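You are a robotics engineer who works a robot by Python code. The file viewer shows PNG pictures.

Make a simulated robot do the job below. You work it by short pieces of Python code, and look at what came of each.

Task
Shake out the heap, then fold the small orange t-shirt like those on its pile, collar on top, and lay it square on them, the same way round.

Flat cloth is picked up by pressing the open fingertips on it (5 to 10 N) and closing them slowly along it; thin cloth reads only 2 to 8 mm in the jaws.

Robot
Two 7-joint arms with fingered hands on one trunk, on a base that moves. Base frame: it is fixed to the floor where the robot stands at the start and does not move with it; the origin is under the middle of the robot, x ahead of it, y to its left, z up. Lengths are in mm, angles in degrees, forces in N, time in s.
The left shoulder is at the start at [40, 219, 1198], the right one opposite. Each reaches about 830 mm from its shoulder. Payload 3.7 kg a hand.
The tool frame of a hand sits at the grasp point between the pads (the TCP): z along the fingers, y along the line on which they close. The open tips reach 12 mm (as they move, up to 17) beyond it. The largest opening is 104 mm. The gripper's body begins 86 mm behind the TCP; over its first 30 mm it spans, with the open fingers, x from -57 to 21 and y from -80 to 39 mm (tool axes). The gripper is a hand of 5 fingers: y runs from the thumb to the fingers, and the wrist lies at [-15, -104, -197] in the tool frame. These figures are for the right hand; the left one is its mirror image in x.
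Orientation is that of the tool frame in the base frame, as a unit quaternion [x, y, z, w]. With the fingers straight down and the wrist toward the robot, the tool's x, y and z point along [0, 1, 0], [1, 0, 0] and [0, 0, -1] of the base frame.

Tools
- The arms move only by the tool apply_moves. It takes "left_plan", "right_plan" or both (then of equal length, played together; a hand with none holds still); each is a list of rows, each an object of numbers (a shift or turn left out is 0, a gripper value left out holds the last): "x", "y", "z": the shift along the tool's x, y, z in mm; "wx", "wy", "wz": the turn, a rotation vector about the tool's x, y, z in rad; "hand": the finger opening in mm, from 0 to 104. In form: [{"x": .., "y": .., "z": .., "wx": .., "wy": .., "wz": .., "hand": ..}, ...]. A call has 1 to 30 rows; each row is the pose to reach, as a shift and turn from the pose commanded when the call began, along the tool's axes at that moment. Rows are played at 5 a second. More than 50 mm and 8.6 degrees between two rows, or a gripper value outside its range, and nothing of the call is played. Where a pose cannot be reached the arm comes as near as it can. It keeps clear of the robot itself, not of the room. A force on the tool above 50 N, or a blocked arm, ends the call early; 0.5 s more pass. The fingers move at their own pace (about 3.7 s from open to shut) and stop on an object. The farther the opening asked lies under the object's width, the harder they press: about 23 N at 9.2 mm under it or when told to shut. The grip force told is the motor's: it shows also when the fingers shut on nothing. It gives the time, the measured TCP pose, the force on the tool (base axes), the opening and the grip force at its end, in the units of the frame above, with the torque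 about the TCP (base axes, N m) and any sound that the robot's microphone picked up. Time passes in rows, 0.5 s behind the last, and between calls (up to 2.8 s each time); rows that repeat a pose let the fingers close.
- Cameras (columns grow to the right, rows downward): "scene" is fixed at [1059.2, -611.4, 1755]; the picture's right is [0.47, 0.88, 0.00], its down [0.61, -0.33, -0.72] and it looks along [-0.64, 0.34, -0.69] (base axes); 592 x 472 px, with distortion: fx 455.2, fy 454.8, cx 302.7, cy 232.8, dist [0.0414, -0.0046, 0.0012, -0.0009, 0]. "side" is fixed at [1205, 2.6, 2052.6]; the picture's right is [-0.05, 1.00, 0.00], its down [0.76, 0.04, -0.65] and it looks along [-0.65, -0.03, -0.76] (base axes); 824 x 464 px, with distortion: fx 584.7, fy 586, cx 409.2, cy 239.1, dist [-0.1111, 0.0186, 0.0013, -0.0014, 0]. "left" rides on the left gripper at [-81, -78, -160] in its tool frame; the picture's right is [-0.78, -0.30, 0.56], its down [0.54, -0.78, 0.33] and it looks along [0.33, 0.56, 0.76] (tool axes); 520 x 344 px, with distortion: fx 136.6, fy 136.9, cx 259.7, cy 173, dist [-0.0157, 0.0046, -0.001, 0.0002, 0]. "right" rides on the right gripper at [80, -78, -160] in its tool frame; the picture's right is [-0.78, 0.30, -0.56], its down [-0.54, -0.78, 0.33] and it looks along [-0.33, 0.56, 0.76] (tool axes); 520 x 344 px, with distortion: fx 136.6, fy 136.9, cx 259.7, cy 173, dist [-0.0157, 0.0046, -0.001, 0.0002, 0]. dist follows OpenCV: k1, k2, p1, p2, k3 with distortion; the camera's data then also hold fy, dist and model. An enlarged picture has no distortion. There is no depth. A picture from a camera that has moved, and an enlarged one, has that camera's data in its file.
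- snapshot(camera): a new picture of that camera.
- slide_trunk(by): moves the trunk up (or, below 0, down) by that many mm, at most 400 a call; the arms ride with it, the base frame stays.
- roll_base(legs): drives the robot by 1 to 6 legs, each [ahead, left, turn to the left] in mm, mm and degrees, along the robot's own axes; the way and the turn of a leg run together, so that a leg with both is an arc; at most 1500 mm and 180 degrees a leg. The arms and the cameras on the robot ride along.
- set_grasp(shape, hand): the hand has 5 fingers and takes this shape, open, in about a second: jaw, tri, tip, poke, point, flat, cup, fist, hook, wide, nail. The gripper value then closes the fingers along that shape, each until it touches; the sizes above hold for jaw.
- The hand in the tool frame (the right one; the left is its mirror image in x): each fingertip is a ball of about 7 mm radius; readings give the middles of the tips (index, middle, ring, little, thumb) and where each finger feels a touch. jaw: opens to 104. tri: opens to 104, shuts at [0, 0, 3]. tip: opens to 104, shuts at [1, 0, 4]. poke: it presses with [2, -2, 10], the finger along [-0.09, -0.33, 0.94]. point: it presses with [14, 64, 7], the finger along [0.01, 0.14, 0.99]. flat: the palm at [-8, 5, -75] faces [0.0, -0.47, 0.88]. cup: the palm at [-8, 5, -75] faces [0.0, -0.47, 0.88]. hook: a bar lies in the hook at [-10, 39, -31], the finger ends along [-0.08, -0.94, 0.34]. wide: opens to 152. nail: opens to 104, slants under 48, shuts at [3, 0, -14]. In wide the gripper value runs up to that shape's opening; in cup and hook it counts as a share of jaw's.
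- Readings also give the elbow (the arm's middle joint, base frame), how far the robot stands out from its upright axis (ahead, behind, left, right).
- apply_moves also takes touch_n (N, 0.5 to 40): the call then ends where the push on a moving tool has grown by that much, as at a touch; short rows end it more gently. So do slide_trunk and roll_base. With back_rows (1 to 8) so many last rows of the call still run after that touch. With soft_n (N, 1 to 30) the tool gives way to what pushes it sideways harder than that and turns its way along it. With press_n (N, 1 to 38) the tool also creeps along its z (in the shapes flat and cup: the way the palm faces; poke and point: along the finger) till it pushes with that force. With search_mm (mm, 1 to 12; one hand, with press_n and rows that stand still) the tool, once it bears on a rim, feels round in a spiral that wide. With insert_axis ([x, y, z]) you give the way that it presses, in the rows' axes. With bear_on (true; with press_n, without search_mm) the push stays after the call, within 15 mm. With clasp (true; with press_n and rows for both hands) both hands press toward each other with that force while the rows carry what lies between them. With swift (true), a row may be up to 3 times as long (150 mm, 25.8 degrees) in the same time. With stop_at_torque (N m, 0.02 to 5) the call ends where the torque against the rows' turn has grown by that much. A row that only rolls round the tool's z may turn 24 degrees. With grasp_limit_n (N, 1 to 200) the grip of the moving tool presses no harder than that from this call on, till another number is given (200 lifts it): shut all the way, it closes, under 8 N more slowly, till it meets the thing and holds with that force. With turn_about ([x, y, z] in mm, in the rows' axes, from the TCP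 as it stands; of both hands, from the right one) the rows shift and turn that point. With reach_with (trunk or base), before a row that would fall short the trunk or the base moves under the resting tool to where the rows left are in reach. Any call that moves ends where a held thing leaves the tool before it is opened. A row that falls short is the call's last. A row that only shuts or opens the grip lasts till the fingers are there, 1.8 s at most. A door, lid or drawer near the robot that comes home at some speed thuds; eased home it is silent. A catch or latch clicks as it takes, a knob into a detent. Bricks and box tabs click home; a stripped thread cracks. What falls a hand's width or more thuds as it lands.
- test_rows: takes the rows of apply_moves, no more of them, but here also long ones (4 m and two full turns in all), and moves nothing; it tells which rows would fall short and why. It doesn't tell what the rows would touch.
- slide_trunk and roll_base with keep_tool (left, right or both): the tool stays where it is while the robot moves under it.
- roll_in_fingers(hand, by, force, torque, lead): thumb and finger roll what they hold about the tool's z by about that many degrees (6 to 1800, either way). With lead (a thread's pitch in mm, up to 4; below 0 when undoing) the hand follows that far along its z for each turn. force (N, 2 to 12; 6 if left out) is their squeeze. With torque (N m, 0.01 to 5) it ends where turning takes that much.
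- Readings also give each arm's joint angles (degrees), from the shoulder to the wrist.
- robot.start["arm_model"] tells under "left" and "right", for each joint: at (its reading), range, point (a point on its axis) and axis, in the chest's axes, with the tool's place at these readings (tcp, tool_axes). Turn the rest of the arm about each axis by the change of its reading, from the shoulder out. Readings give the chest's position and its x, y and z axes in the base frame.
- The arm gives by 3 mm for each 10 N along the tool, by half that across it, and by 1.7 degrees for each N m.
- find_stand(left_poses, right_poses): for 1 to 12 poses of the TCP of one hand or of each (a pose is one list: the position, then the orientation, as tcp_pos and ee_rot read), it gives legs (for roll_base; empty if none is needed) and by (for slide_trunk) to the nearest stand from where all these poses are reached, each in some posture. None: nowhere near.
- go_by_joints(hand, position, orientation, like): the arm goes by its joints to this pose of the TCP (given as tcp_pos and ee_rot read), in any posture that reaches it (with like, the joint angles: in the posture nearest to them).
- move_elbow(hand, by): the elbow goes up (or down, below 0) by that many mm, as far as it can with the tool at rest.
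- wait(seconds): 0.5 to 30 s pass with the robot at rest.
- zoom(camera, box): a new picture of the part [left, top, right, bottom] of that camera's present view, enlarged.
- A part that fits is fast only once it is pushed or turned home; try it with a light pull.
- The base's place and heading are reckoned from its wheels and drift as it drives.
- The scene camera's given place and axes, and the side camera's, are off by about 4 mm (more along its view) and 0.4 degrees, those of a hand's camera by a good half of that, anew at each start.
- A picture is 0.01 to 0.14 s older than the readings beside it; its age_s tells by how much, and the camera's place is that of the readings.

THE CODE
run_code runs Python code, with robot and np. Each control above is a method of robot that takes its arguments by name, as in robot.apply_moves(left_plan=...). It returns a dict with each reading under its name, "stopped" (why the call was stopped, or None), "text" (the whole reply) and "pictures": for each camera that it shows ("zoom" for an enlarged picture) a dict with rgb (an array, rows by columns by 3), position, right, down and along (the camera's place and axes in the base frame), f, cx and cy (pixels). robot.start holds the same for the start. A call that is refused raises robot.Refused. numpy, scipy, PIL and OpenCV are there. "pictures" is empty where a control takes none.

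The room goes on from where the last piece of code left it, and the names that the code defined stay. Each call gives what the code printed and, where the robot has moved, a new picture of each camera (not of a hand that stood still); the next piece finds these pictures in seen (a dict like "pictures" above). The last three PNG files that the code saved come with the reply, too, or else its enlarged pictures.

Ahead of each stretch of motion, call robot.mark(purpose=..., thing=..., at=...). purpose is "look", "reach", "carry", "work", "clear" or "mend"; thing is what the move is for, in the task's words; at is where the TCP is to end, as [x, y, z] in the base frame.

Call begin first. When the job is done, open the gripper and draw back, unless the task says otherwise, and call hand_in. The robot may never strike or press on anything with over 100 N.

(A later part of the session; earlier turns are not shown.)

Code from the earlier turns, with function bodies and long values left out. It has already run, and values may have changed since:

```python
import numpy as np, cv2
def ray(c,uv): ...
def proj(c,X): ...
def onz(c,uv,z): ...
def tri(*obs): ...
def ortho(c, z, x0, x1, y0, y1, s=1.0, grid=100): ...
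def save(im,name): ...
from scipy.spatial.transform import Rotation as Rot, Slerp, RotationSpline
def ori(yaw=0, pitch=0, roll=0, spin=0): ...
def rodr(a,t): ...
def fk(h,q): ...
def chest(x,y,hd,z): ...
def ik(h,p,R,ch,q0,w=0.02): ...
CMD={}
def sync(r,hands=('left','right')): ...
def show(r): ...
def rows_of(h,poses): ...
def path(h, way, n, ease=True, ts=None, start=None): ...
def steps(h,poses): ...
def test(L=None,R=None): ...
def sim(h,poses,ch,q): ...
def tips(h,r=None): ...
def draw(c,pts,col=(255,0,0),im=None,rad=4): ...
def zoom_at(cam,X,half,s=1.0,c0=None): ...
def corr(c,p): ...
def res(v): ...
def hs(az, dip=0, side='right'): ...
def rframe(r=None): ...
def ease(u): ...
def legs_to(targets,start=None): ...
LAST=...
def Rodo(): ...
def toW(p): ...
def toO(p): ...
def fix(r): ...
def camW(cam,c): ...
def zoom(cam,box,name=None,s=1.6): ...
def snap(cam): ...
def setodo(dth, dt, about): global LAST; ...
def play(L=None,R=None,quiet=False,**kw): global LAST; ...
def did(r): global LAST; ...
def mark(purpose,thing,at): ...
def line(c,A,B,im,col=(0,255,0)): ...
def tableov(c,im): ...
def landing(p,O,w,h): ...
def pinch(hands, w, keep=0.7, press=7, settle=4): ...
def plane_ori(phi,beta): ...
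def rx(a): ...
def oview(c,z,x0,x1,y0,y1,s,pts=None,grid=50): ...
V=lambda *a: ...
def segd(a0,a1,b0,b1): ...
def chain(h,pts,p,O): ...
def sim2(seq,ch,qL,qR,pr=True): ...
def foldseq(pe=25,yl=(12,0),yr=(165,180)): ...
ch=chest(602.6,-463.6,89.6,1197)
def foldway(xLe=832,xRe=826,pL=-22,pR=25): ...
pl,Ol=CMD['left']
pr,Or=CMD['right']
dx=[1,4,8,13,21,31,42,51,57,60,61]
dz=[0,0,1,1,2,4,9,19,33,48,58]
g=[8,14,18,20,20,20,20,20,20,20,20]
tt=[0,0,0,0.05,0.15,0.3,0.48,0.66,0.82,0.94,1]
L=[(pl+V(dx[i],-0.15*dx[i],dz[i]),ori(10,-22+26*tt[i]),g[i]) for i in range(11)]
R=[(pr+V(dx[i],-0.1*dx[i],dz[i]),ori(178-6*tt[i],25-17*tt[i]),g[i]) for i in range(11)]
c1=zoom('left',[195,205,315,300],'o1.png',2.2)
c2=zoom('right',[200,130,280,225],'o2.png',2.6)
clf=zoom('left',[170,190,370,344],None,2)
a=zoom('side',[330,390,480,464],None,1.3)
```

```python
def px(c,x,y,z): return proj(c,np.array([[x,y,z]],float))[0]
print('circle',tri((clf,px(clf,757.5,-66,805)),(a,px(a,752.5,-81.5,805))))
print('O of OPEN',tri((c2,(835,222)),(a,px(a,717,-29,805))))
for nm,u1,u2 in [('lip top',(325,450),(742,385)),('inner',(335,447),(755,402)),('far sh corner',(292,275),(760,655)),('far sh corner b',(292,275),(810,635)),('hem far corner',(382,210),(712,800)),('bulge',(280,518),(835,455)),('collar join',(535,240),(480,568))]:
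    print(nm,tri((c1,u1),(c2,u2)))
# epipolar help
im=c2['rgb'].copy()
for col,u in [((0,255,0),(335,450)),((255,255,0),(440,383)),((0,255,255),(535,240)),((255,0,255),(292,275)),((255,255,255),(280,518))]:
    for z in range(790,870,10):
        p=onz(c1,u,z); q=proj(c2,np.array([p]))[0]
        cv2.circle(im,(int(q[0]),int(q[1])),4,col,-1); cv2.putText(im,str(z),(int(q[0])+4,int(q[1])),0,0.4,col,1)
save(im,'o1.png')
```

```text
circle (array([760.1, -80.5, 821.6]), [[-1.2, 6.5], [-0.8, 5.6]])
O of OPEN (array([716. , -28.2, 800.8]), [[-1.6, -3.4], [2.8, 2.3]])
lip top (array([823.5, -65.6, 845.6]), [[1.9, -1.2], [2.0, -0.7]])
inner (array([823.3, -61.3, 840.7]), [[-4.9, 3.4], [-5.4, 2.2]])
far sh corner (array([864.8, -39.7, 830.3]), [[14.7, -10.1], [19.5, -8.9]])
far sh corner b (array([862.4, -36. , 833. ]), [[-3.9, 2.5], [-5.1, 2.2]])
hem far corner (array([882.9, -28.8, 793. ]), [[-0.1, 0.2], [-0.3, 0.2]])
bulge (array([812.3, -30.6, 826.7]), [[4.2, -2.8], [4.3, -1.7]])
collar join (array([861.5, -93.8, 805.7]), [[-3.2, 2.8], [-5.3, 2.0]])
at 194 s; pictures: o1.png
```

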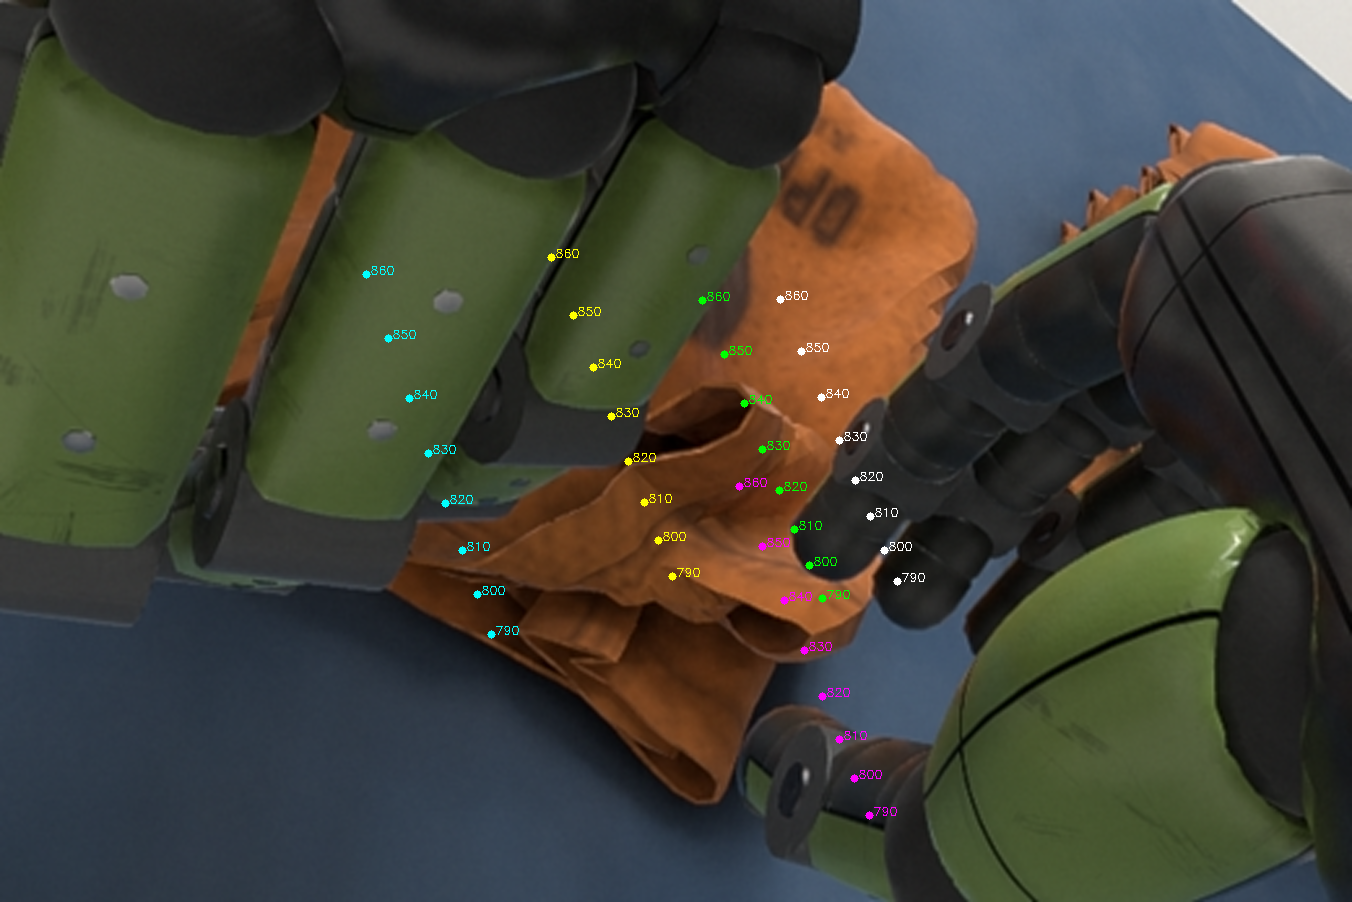

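```python
sync(LAST)
OLp=ori(68); pLp=V(722,-88,806)
ORk=ori(170,-12)
off=landing(V(0,0,0),ORk,60,'right'); print(off.round(0))
tipmid=V(797,-52,807)      # centre of the middle fingertip at the start of the rake
pRk=tipmid-off[1]; print(pRk,landing(pRk,ORk,60,'right').round(0),landing(pLp,OLp,90,'left').round(0))
L=path('left',[([800,-140,892],ori(36,2),90),([726,-90,866],ori(66),90),(pLp,OLp,90)],16,ts=[0.36,0.76,1])
R=path('right',[([885,-57,884],ori(172,4),60),(pRk+V(8,0,66),ORk,60),(pRk+V(0,0,48),ORk,60)],16,ts=[0.3,0.85,1])
test(L=L,R=R)
qL,qR=sim2([(L[i][0],L[i][1],R[i][0],R[i][1]) for i in (3,6,9,12,15)]+[(pLp,OLp,pRk,ORk),(pLp,OLp,pRk+V(85,0,0),ORk)],ch,np.array(LAST['left_joint angles']),np.array(LAST['right_joint angles']))
for t in (0.33,0.66,1):
    q,e,pts=ik('left',V(722-19*t,-88+5*t,795),ori(68-77*t),ch,qL); qL=q; print(q.round(),round(e,1),pts[3].round())
```

```text
[[-36.   0. -12.]
 [-33.  17. -12.]
 [-31.  33.  -8.]
 [ 36.  -6.   5.]]
[829.91248947 -68.97305263 818.60532296] [[794. -69. 807.]
 [797. -52. 807.]
 [799. -36. 811.]
 [866. -75. 823.]] [[ 747.  -42.  802.]
 [ 731.  -36.  802.]
 [ 716.  -30.  806.]
 [ 703. -136.  803.]]
steps L (np.float64(22.9), np.float64(6.0))
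steps R (np.float64(8.7), np.float64(2.3))
every row is in reach
left fingertips at the last pose, as now bent (base frame): [[757.0, -93.0, 802.0], [741.0, -87.0, 802.0], [727.0, -80.0, 805.0], [714.0, -72.0, 817.0], [738.0, -123.0, 802.0]]
right fingertips at the last pose, as now bent (base frame): [[836.0, -92.0, 859.0], [840.0, -75.0, 859.0], [842.0, -60.0, 863.0], [839.0, -44.0, 874.0], [871.0, -93.0, 868.0]]
[ 838 -159  891] [ 58  -6 -85  98  36 -68  37] 0 el [ 439 -159 1034] | [ 53  71 -68  97 118 -60 -72] 0 el [1115 -327 1131] d 120 (np.int64(3), np.int64(3)) arm 140
[ 786 -132  891] [ 56   0 -83 105  29 -79  50] 0 el [ 407 -160 1024] | [ 56  69 -70 101 110 -60 -63] 0 el [1113 -319 1132] d 131 (np.int64(3), np.int64(3)) arm 152
[736 -97 876] [ 53   5 -81 107  23 -86  61] 0 el [ 380 -168 1011] | [ 59  66 -72 107  98 -62 -49] 0 el [1105 -302 1130] d 142 (np.int64(3), np.int64(3)) arm 151
[723 -89 846] [ 50   5 -82 104  17 -88  67] 0 el [ 379 -180  996] | [ 62  62 -74 110  90 -65 -38] 0 el [1095 -283 1126] d 117 (np.int64(4), np.int64(4)) arm 139
[722 -88 806] [ 47   5 -85 100  13 -83  69] 0 el [ 377 -192  982] | [ 60  61 -75 109  88 -63 -38] 0 el [1091 -279 1118] d 122 (np.int64(4), np.int64(4)) arm 142
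[722 -88 806] [ 47   5 -85 100  13 -83  69] 0 el [ 377 -192  982] | [ 56  59 -77 105  85 -58 -40] 0 el [1084 -277 1100] d 101 (np.int64(4), np.int64(4)) arm 129
[722 -88 806] [ 47   5 -85 100  13 -83  69] 0 el [ 377 -192  982] | [ 54  67 -75  99  95 -59 -57] 0 el [1108 -314 1120] d 182 (np.int64(4), np.int64(4)) arm 211
[ 52.  12. -88. 100.  27. -62.  47.] 0.0 [ 337. -175. 1007.]
[ 59.  15. -92.  95.  52. -47.  13.] 0.0 [ 321. -158. 1038.]
[ 58.  13. -86.  84.  80. -52. -35.] 0.0 [ 332. -158. 1033.]
at 194 s; pictures: scene, side
```

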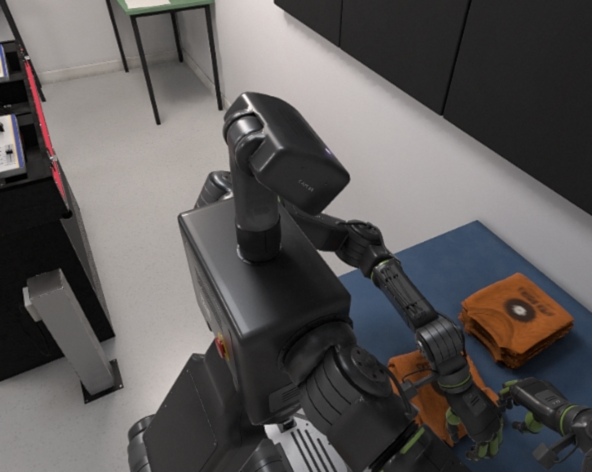

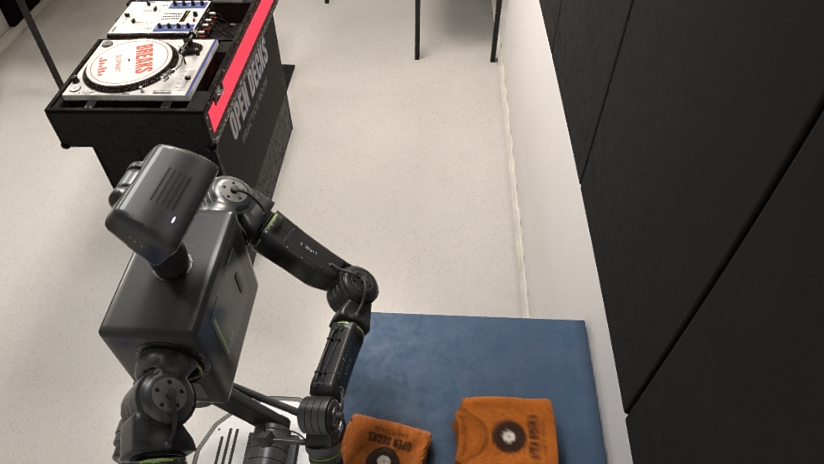

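```python
pLp=V(710,-86,806); ORk=ori(170,-13)
off=landing(V(0,0,0),ORk,70,'right'); pRk=V(798,-52,807)-off[1]; print(pRk)
mark('reach','small orange t-shirt (hold packet down, far collar tip)',pLp)
L=path('left',[([800,-140,892],ori(36,2),90),([715,-88,866],ori(66),90),(pLp,OLp,90)],16,ts=[0.36,0.76,1])
R=path('right',[([885,-57,884],ori(172,4),70),(pRk+V(8,0,62),ORk,70),(pRk+V(0,0,36),ORk,70)],16,ts=[0.3,0.8,1])
r=play(L=L,R=R)
r=play(L=[(pLp,OLp,90)]*5,press_n=6,bear_on=True)
c2=zoom('right',[170,140,320,290],'o1.png',1.8)
b=zoom('scene',[380,320,540,450],'o2.png',1.7)
print(tips('left').round(0),tips('right').round(0))
```

```text
[835.50555803 -69.78293454 820.34542454]
t 197.4 stopped None base [602.6, -463.6, 89.6] chest z 1197.8 out [460.0, 320.0, 290.0, 560.0]
  left [709.9, -85.7, 806.0] F [-0.2, -0.6, 1.1] w 90.9 g 0.1 q [49.4, 7.6, -88.1, 102.9, 14.9, -82.4, 71.9] elb [362.0, -177.0, 993.0]
  right [834.9, -70.0, 855.8] F [0.8, 0.1, -0.1] w 69.1 g 0.0 q [60.9, 62.0, -77.9, 110.1, 86.9, -62.2, -37.0] elb [1091.0, -276.0, 1122.0]
   ["left joints allow a turn about the tool's z of: [170.0, -90.0]", "right joints allow a turn about the tool's z of: [110.0, -160.0]"]
t 198.7 stopped None base [602.6, -463.6, 89.6] chest z 1197.8 out [460.0, 320.0, 290.0, 560.0]
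  left [710.1, -86.2, 801.7] F [-0.4, -0.4, 3.7] w 89.3 g 0.1 q [48.9, 7.6, -88.3, 102.4, 14.4, -81.9, 71.9] elb [360.0, -178.0, 991.0]
  right [835.0, -70.0, 856.1] F [1.0, 0.2, 0.0] w 69.1 g 0.1 q [60.9, 62.1, -77.9, 110.1, 86.9, -62.1, -37.0] elb [1092.0, -276.0, 1122.0]
   ["left joints allow a turn about the tool's z of: [170.0, -90.0]"]
[[ 735.  -41.  798.]
 [ 719.  -34.  798.]
 [ 705.  -28.  802.]
 [ 690.  -22.  817.]
 [ 690. -135.  799.]] [[794. -70. 842.]
 [797. -52. 842.]
 [798. -36. 846.]
 [797. -19. 858.]
 [877. -78. 864.]]
at 199 s; pictures: scene, right, left, side, o1.png, o2.png
```

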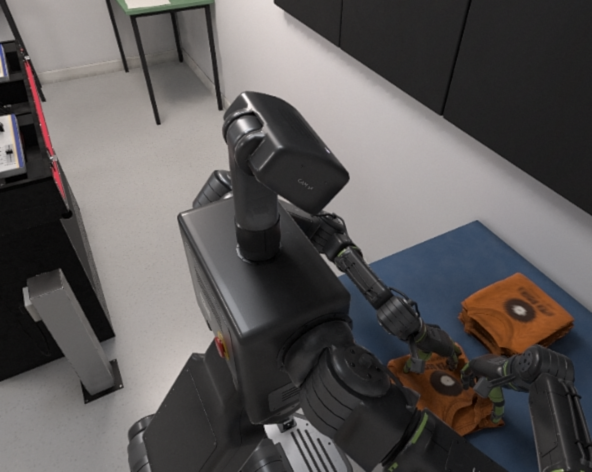

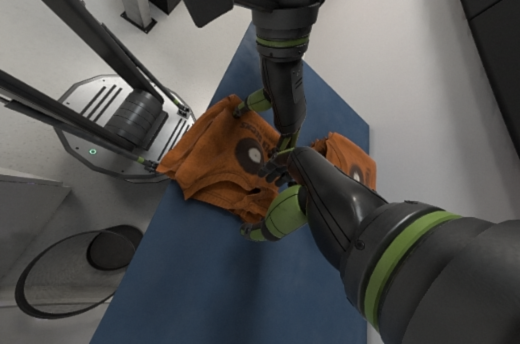

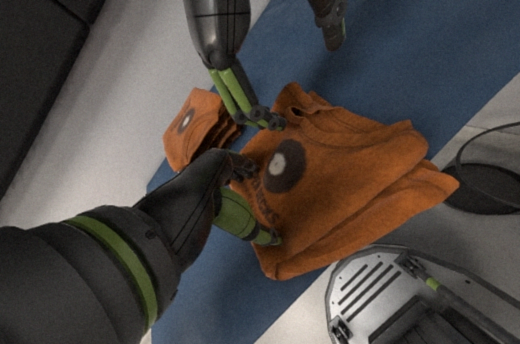

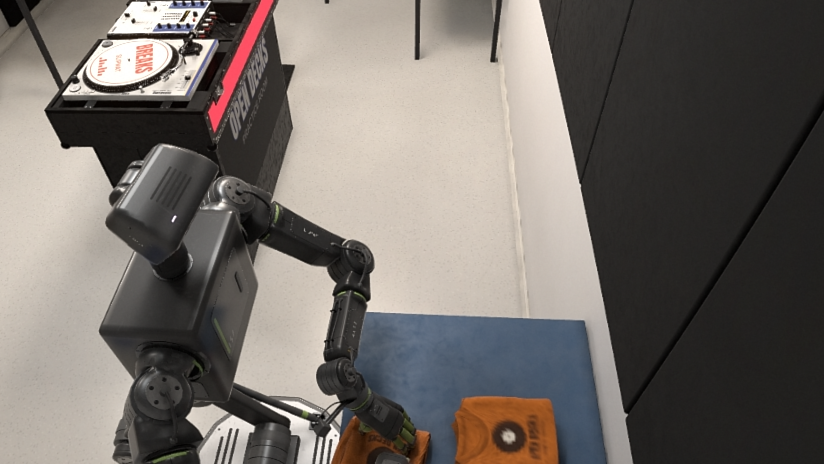

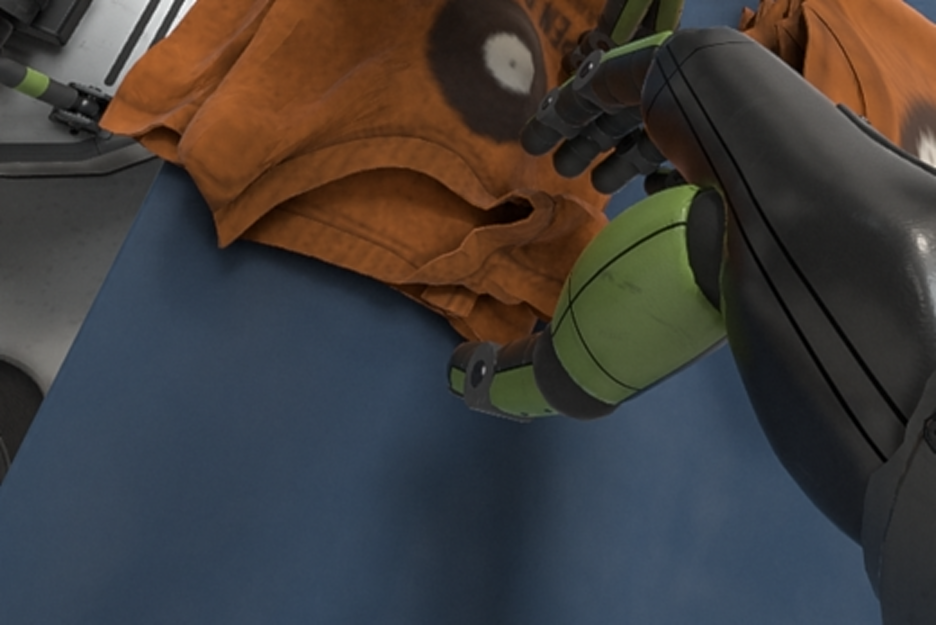

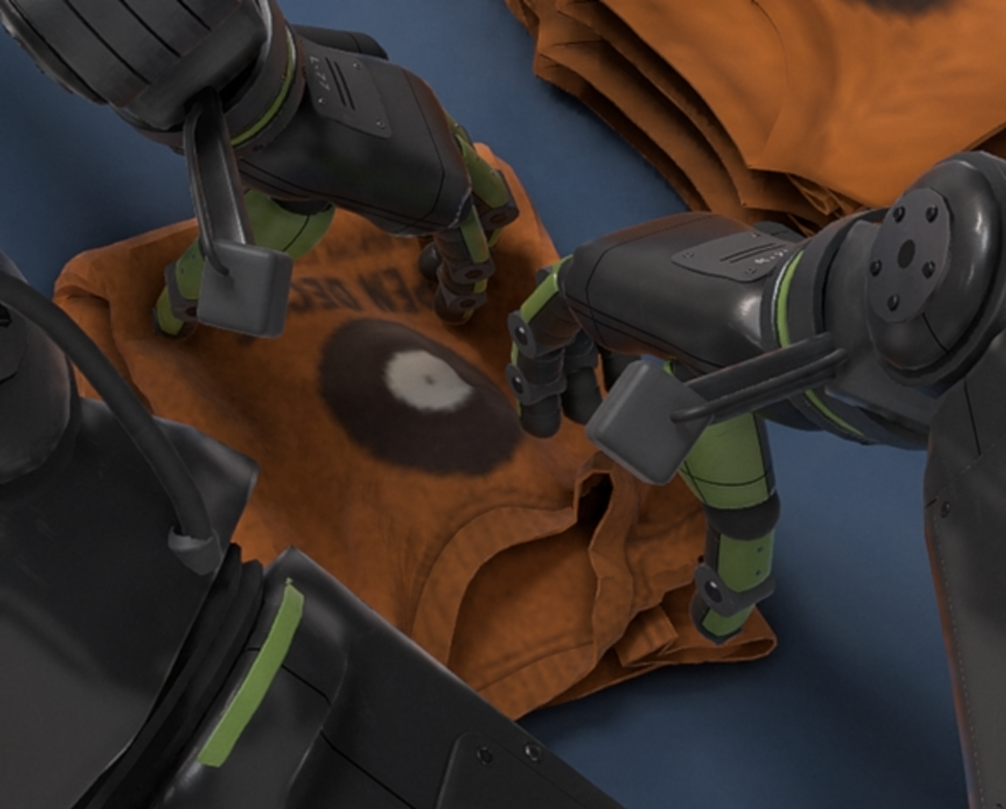

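```python
pr,Or=CMD['right']
mark('work','small orange t-shirt (stroke the collar flat)',pr+V(105,0,10))
R=path('right',[(pr+V(2,0,-28),Or,70),(pr+V(14,0,-39),Or,70),(pr+V(70,1,-39),Or,70),(pr+V(92,1,-30),Or,70),(pr+V(106,1,12),Or,70)],18,ts=[0.14,0.25,0.68,0.83,1])
r=play(R=R)
c2=zoom('right',[150,100,320,250],'o1.png',1.8)
b=zoom('scene',[380,320,540,450],'o2.png',1.7)
c1=zoom('left',[220,60,470,290],'o3.png',2)
```

```text
t 203.1 stopped None base [602.6, -463.6, 89.6] chest z 1197.8 out [460.0, 320.0, 290.0, 590.0]
  left [711.1, -85.2, 800.7] F [1.2, 0.2, 5.6] w 82.6 g 0.6 q [48.8, 7.6, -88.3, 102.2, 14.0, -81.7, 72.1] elb [362.0, -179.0, 990.0]
  right [941.8, -69.0, 868.7] F [1.0, 0.0, -0.2] w 70.7 g 0.0 q [58.1, 73.2, -72.5, 102.6, 98.7, -65.0, -57.7] elb [1118.0, -326.0, 1146.0]
   ["right joints allow a turn about the tool's z of: [180.0, -150.0]"]
at 203 s; pictures: scene, right, left, side, o1.png, o2.png, o3.png
```

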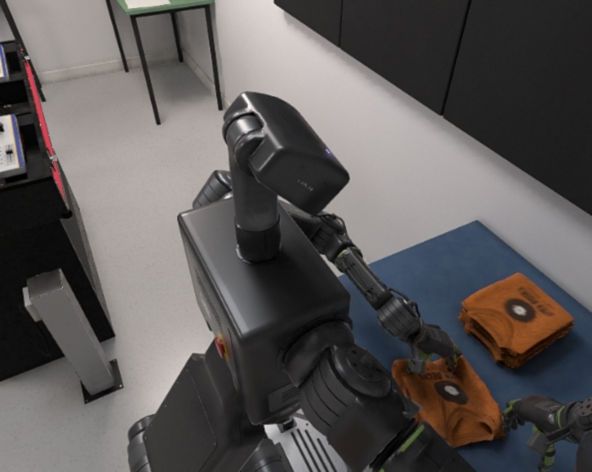

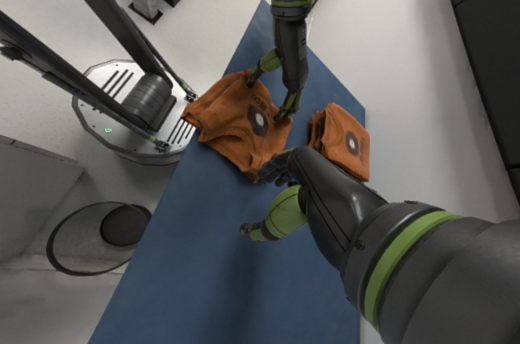

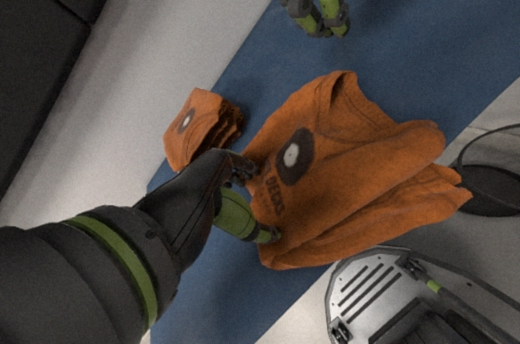

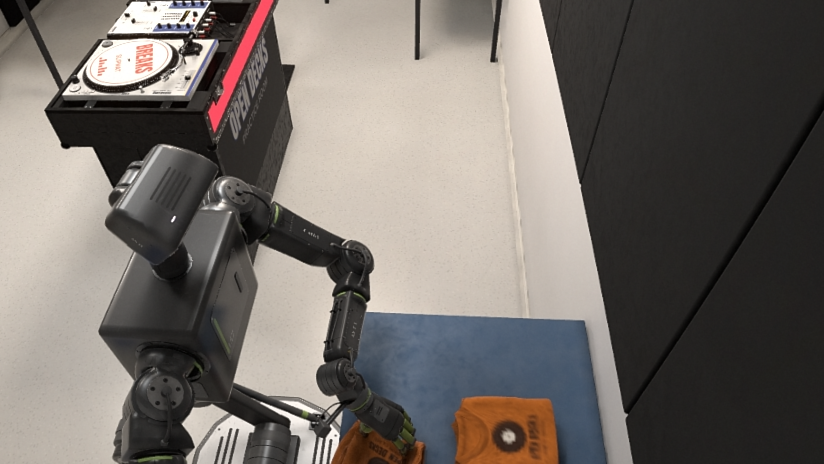

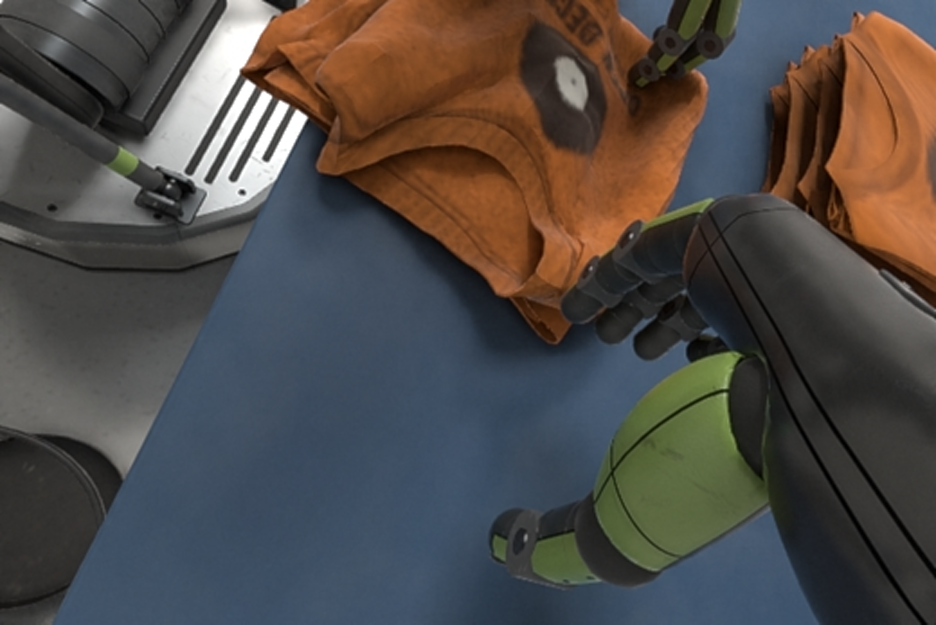

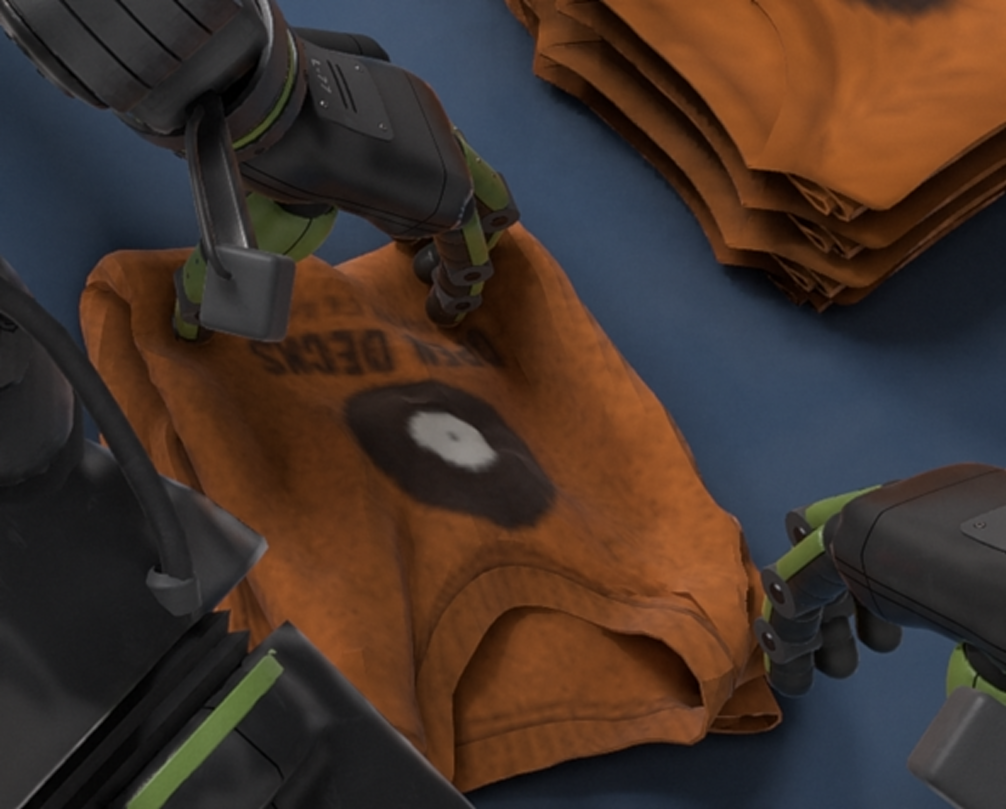

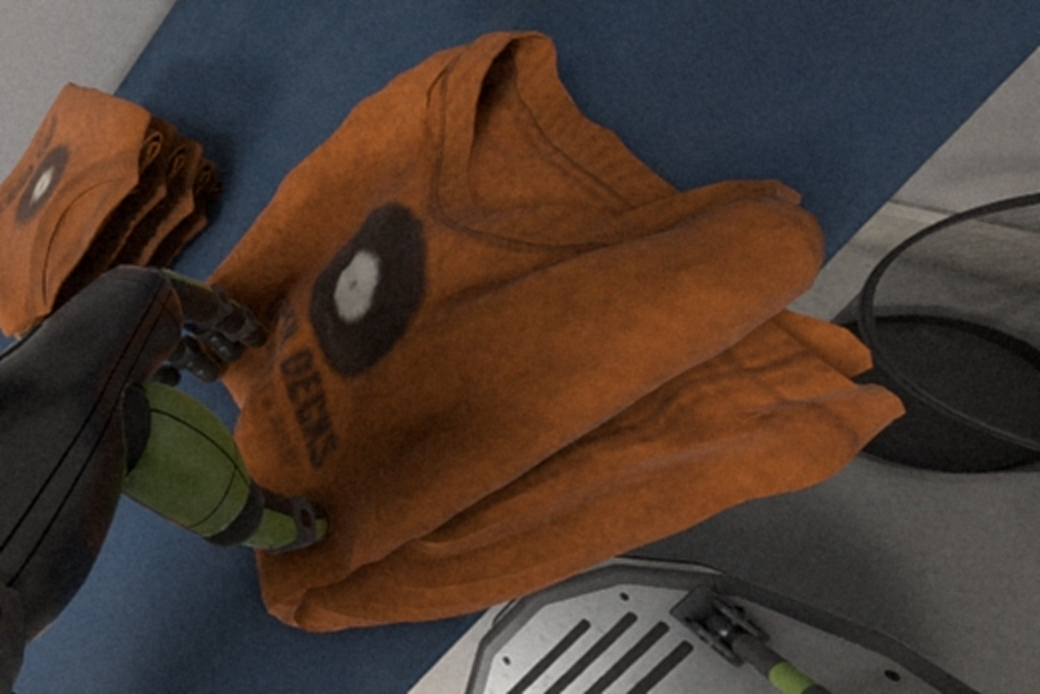

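```python
cr3=zoom('right',[165,50,325,200],None,2.2); a=zoom('side',[320,390,480,464],None,1.3)
save(np.hstack([oview(cr3,795,620,930,-250,50,1.8),oview(b,795,620,930,-250,50,1.8)]),'o1.png')
save(np.hstack([oview(c1,795,620,930,-250,50,1.8),oview(a,795,620,930,-250,50,1.8)]),'o2.png')
save(cr3['rgb'],'o3.png'); print(cr3['position'],c1['position'])
```

```text
[ 966.50262324 -154.92967308 1041.6       ] [ 755.1357807  -187.32346685  959.9       ]
at 203 s; pictures: o1.png, o2.png, o3.png
```

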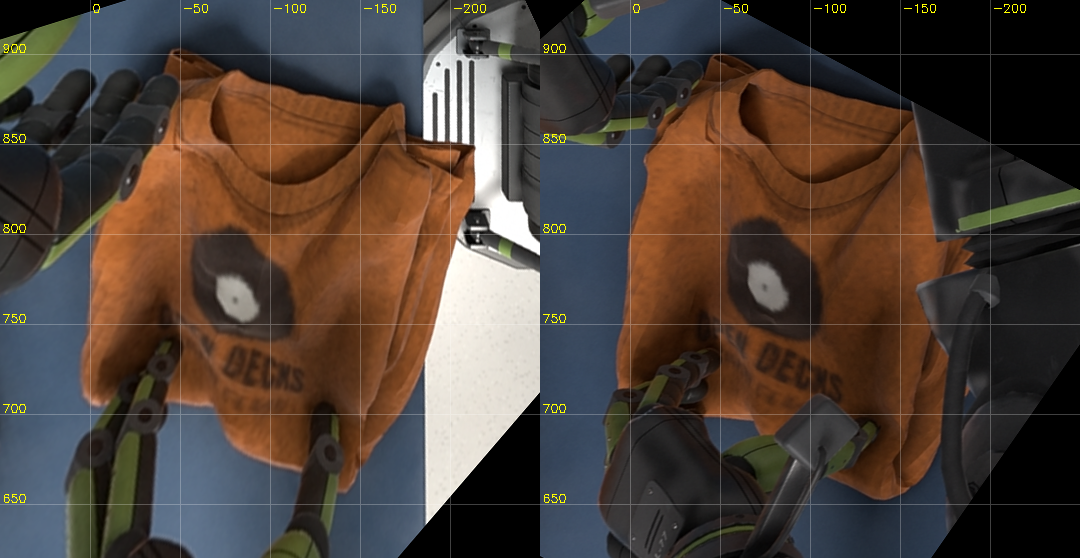

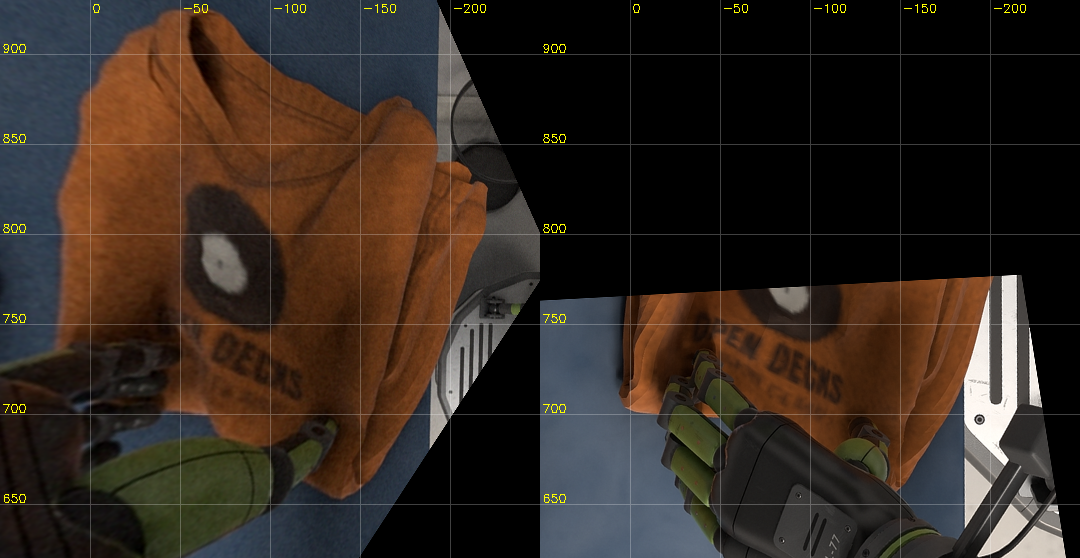

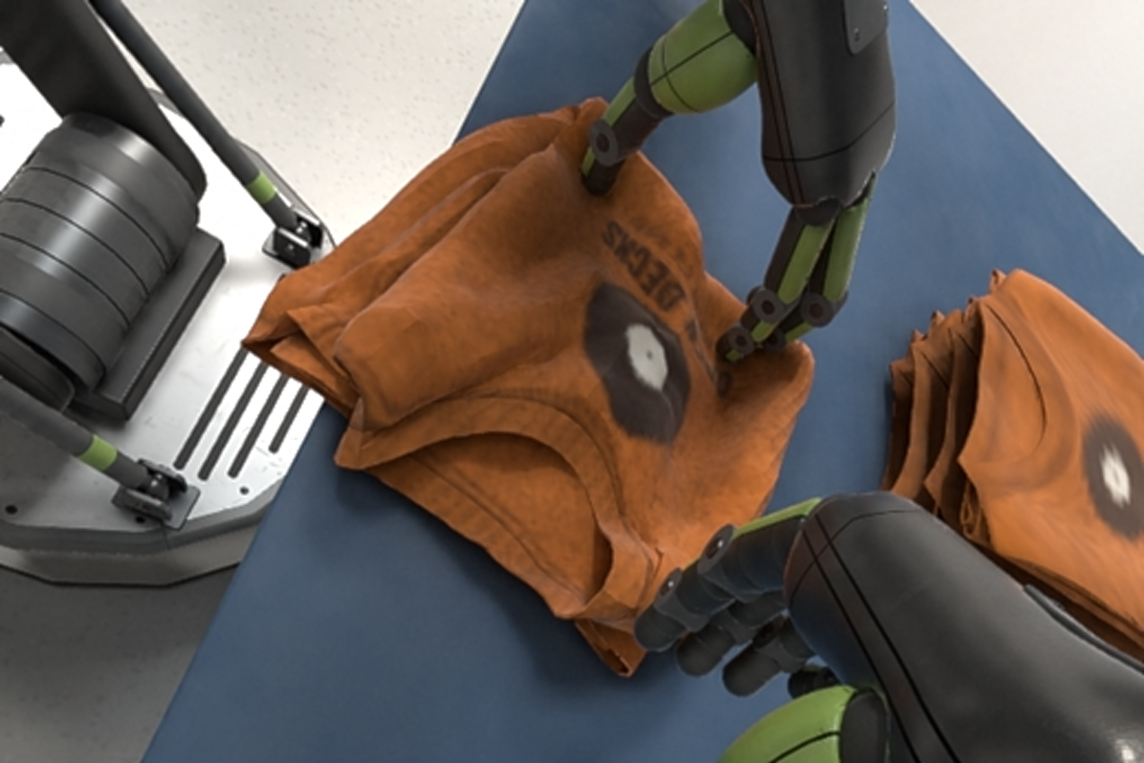

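```python
print(LAST['stands out'],LAST['trunk travel left (down, up)'],LAST['chest position'])
qL=np.array(LAST['left_joint angles']); qR=np.array(LAST['right_joint angles'])
def chainik(h,seq,ch,q,n=5,pr=True):
    out=[]
    p0,O0=seq[0]
    q,e,pts=ik(h,p0,O0,ch,q)
    for p,O in seq[1:]:
        sl=Slerp([0,1],Rot.concatenate([O0,O]))
        for t in np.arange(1,n+1)/n:
            q,e,pts=ik(h,np.array(p0)+(np.array(p)-np.array(p0))*t,sl(t),ch,q)
        if pr: print(' ',h[0],np.round(p).astype(int),q.round().astype(int),'e',round(e,1),'el',pts[3].round().astype(int),'wr',pts[5].round().astype(int))
        p0,O0=p,O
    return q
for bx,by,tz in [(670,-640,1197),(670,-640,1120),(670,-560,1197),(670,-700,1150)]:
    c_=chest(bx,by,90,tz); print(bx,by,tz)
    chainik('left',[(V(780,-150,850),ori(70)),(V(780,-92,800),ori(73)),(V(703,-130,800),ori(0)),(V(620,-250,860),ori(50,40)),(V(641,-201,788),ori(68,68)),(V(641,-150,1020),ori(68,60)),(V(641,225,1020),ori(68,60)),(V(641,110,868),ori(68,55))],c_,qL)
    chainik('right',[(V(940,-150,870),ori(170,-13)),(V(850,-260,850),ori(130,40)),(V(765,-201,788),ori(112,68)),(V(765,-150,1020),ori(112,60)),(V(765,225,1020),ori(112,60)),(V(765,110,868),ori(112,55))],c_,qR)
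```

```text
[460.0, 320.0, 290.0, 590.0] [-435.0, 37.0] [619.5, -473.8, 1197.8]
670 -640 1197
  l [780 -92 800] [ 58  -2 -80  63  27 -61  55] e 0.0 el [ 483 -333 1034] wr [ 735 -187  997]
  l [ 703 -130  800] [ 59  12 -73  60  89 -59 -55] e 0.0 el [ 404 -330 1042] wr [ 598 -115  997]
  l [ 620 -250  860] [-10  30 -28 123  25 -21  -4] e 0.0 el [ 299 -632  920] wr [ 476 -399  944]
  l [ 641 -201  788] [ -9   9 -30  82  16  36 -12] e 0.0 el [ 413 -635  884] wr [ 544 -401  765]
  l [ 641 -150 1020] [ -3  -4 -17 125  11 -28 -14] e 0.0 el [ 480 -597  881] wr [ 543 -351 1028]
  l [ 641  225 1020] [ 73  -6 -51   8  22  20  25] e 43.4 el [ 498 -299 1117] wr [ 543  -19 1043]
  l [641 110 868] [ 58  -8 -47   3  21  33  18] e 7.4 el [ 508 -330 1046] wr [544 -84 890]
  r [ 850 -260  850] [  8  71 -57 119  84  18 -35] e 0.0 el [1184 -576 1083] wr [ 994 -409  934]
  r [ 765 -201  788] [  8  34 -63  85  63  54 -33] e 0.0 el [1051 -556  928] wr [ 862 -401  765]
  r [ 765 -150 1020] [ 27  49 -56 128 136  42 -92] e 0.0 el [1118 -493 1007] wr [ 862 -351 1028]
  r [ 765  225 1020] [  71   -3   -6    8  139  -24 -135] e 36.9 el [ 873 -296 1116] wr [ 858  -13 1041]
  r [765 110 868] [  58   -2   -1    3  145  -37 -150] e 13.5 el [ 876 -324 1046] wr [864 -78 886]
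670 -640 1120
  l [780 -92 800] [ 63   0 -75  72  31 -71  54] e 0.0 el [ 472 -318  983] wr [ 735 -187  997]
  l [ 703 -130  800] [ 63  14 -67  69  86 -67 -46] e 0.0 el [ 390 -322  986] wr [ 598 -115  997]
  l [ 620 -250  860] [ -3  34 -28 135  20 -35  10] e 0.0 el [ 281 -598  852] wr [ 476 -399  944]
  l [ 641 -201  788] [-15   5 -22 101   2  20  -3] e 0.0 el [ 430 -668  810] wr [ 544 -401  765]
  l [ 641 -150 1020] [  9  -3 -20 132   3 -45  -2] e 0.0 el [ 476 -537  811] wr [ 543 -351 1028]
  l [ 641  225 1020] [ 80  -6 -61   8  24  15  34] e 28.5 el [ 499 -292 1075] wr [ 543   -5 1034]
  l [641 110 868] [ 65  -8 -61   3  30  29  24] e 40.7 el [ 510 -316  998] wr [544 -53 873]
  r [ 850 -260  850] [ 24  82 -67 131 108  19 -49] e 0.0 el [1200 -570 1067] wr [ 994 -409  934]
  r [ 765 -201  788] [ 16  44 -72 103  81  54 -49] e 0.0 el [1094 -531  889] wr [ 862 -401  765]
  r [ 765 -150 1020] [ 47  54 -65 135 154  51 -95] e 0.0 el [1136 -450  993] wr [ 862 -351 1028]
  r [ 765  225 1020] [  78   -2  -17    8  139  -20 -123] e 22.0 el [ 874 -289 1075] wr [ 859    1 1033]
  r [765 110 868] [  64   -2   -6    3  143  -35 -141] e 46.6 el [ 878 -309 1001] wr [870 -47 870]
670 -560 1197
  l [780 -92 800] [ 53   3 -83  83  20 -73  66] e 0.0 el [ 453 -266 1011] wr [ 735 -187  997]
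  l [ 703 -130  800] [ 61  22 -86  85  85 -48 -36] e 0.0 el [ 349 -258 1054] wr [ 598 -115  997]
  l [ 620 -250  860] [-24  35 -30 132   3 -16  12] e 0.0 el [ 278 -616  947] wr [ 476 -399  944]
  l [ 641 -201  788] [-25   4 -22  90  -3  39  -3] e 0.0 el [ 437 -638  902] wr [ 544 -401  765]
  l [ 641 -150 1020] [-16   1 -24 138  -3 -26  -3] e 0.0 el [ 451 -591  887] wr [ 543 -351 1028]
  l [ 641  225 1020] [ 55   3 -35  44  19   4  11] e 0.0 el [ 446 -253 1030] wr [ 543   24 1028]
  l [641 110 868] [ 27   4 -26  65  12   4   2] e 0.0 el [ 440 -363  924] wr [544 -90 896]
  r [ 850 -260  850] [ 23  80 -90 128  85  37 -41] e 0.0 el [1198 -493 1128] wr [ 994 -409  934]
  r [ 765 -201  788] [ 14  41 -87  93  75  72 -44] e 0.0 el [1080 -462  952] wr [ 862 -401  765]
  r [ 765 -150 1020] [ 33  58 -76 141 126  58 -85] e 0.0 el [1147 -419 1045] wr [ 862 -351 1028]
  r [ 765  225 1020] [ 69  20 -82  48  93  20 -18] e 0.0 el [ 980 -237 1094] wr [ 862   24 1028]
  r [765 110 868] [ 51  29 -82  68 102  32 -37] e 0.0 el [1027 -299 1020] wr [862 -90 896]
670 -700 1150
  l [780 -92 800] [ 65  -8 -74  47  34 -58  43] e 0.0 el [ 514 -378 1025] wr [ 735 -187  997]
  l [ 703 -130  800] [ 65   2 -60  39  86 -69 -65] e 0.0 el [ 458 -371 1025] wr [ 598 -115  997]
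  l [ 620 -250  860] [  3  27 -25 121  34 -32  -7] e 0.0 el [ 316 -632  865] wr [ 476 -399  944]
  l [ 641 -201  788] [ -1   9 -29  85  22  26 -15] e 0.0 el [ 410 -653  836] wr [ 544 -401  765]
  l [ 641 -150 1020] [ 12  -8 -13 118  13 -36 -15] e 0.0 el [ 499 -579  848] wr [ 543 -351 1028]
  l [ 641  225 1020] [ 78  -6 -56   8  25  15  29] e 90.4 el [ 498 -353 1098] wr [ 541  -67 1048]
  l [641 110 868] [ 64  -6 -48   8  21  23  21] e 22.3 el [ 499 -376 1024] wr [ 544 -110  907]
  r [ 850 -260  850] [ 33  72 -71 118 101  13 -41] e 0.0 el [1185 -594 1058] wr [ 994 -409  934]
  r [ 765 -201  788] [ 23  37 -74  88  80  53 -39] e 0.0 el [1066 -553  911] wr [ 862 -401  765]
  r [ 765 -150 1020] [ 52  50 -70 121 147  44 -87] e 0.0 el [1122 -489 1022] wr [ 862 -351 1028]
  r [ 765  225 1020] [  77   -3   -7    8  135  -19 -129] e 83.7 el [ 871 -350 1097] wr [ 854  -62 1047]
  r [765 110 868] [  62   -2   -9    8  146  -28 -142] e 15.9 el [ 874 -373 1023] wr [ 860 -105  904]
at 203 s; pictures: none, as the robot has not moved
```

```python
sync(LAST)
def longtest(Lw,Rw,sh=V(0,0,0)):
    a={}
    for h,w in (('left',Lw),('right',Rw)):
        if w: a[h+'_plan']=rows_of(h,[(np.array(p)+sh,O,g) for p,O,g in w])
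    t=robot.test_rows(**a)['text']; print('\n'.join(l for l in t.split('\n') if 'fingertips' not in l))
Lw=[(V(720,-160,860),ori(68),90),(V(703,-130,830),ori(0),90),(V(620,-230,880),ori(45,35),90),(V(632,-250,800),ori(68,68),90),(V(641,-201,788),ori(68,68),0),(V(641,-150,1020),ori(68,60),0),(V(641,215,1020),ori(68,60),0),(V(641,110,868),ori(68,55),0)]
Rw=[(V(940,-170,880),ori(160,0),90),(V(880,-230,870),ori(135,35),90),(V(800,-260,810),ori(115,65),90),(V(774,-250,800),ori(112,68),90),(V(765,-201,788),ori(112,68),0),(V(765,-150,1020),ori(112,60),0),(V(765,215,1020),ori(112,60),0),(V(765,110,868),ori(112,55),0)]
for bx,by in [(690,-560),(690,-590)]:
    print(bx,by); longtest(Lw,Rw,V(602.6-bx,-463.6-by,0))
```

```text
690 -560
every row is in reach
690 -590
every row is in reach
at 203 s; pictures: scene, side
```

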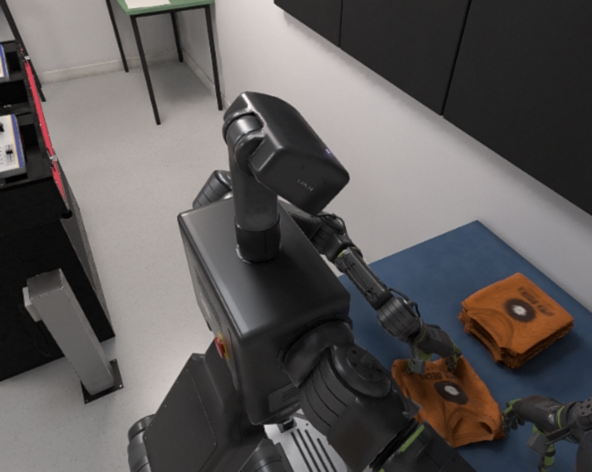

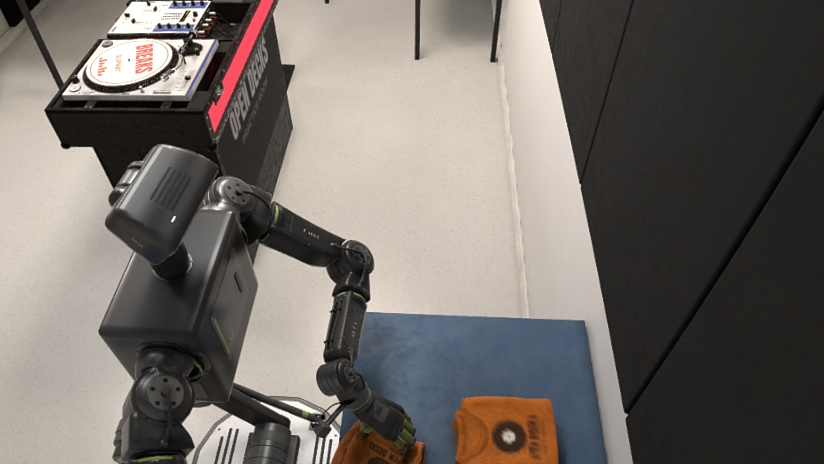

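```python
pl,Ol=CMD['left']; pr,Or=CMD['right']
mark('reach','small orange t-shirt (middle of the folded packet)',[780,-92,800])
L=path('left',[(pl+V(1,0,34),Ol,96),(V(740,-89,862),ori(71),100),(V(779,-92,862),ori(73),100)],9,ts=[0.35,0.66,1])
R=path('right',[(V(938,-105,884),ori(150,14),85)],9)
r=play(L=L,R=R)
c1=zoom('left',[150,100,420,344],'o1.png',2)
cr3=zoom('right',[130,60,330,260],None,2.2); b=zoom('scene',[380,320,540,450],'o2.png',1.7)
save(np.hstack([oview(cr3,800,620,930,-250,50,1.8),oview(c1,800,620,930,-250,50,1.8)]),'o3.png')
```

```text
t 205.4 stopped None base [602.6, -463.6, 89.6] chest z 1197.6 out [450.0, 320.0, 280.0, 600.0]
  left [778.0, -93.2, 859.2] F [-0.2, -0.6, 0.1] w 98.2 g 0.0 q [55.5, -7.1, -87.2, 95.4, 19.5, -93.1, 77.8] elb [442.0, -161.0, 1022.0]
  right [937.6, -104.6, 884.8] F [-0.1, 0.5, -0.1] w 85.1 g 0.1 q [44.7, 92.3, -74.8, 109.6, 142.4, -34.6, -85.1] elb [1138.0, -415.0, 1197.0]
   ["left joints allow a turn about the tool's z of: [150.0, -30.0]", "right joints allow a turn about the tool's z of: [20.0, -150.0]"]
at 205 s; pictures: scene, right, left, side, o1.png, o2.png, o3.png
```

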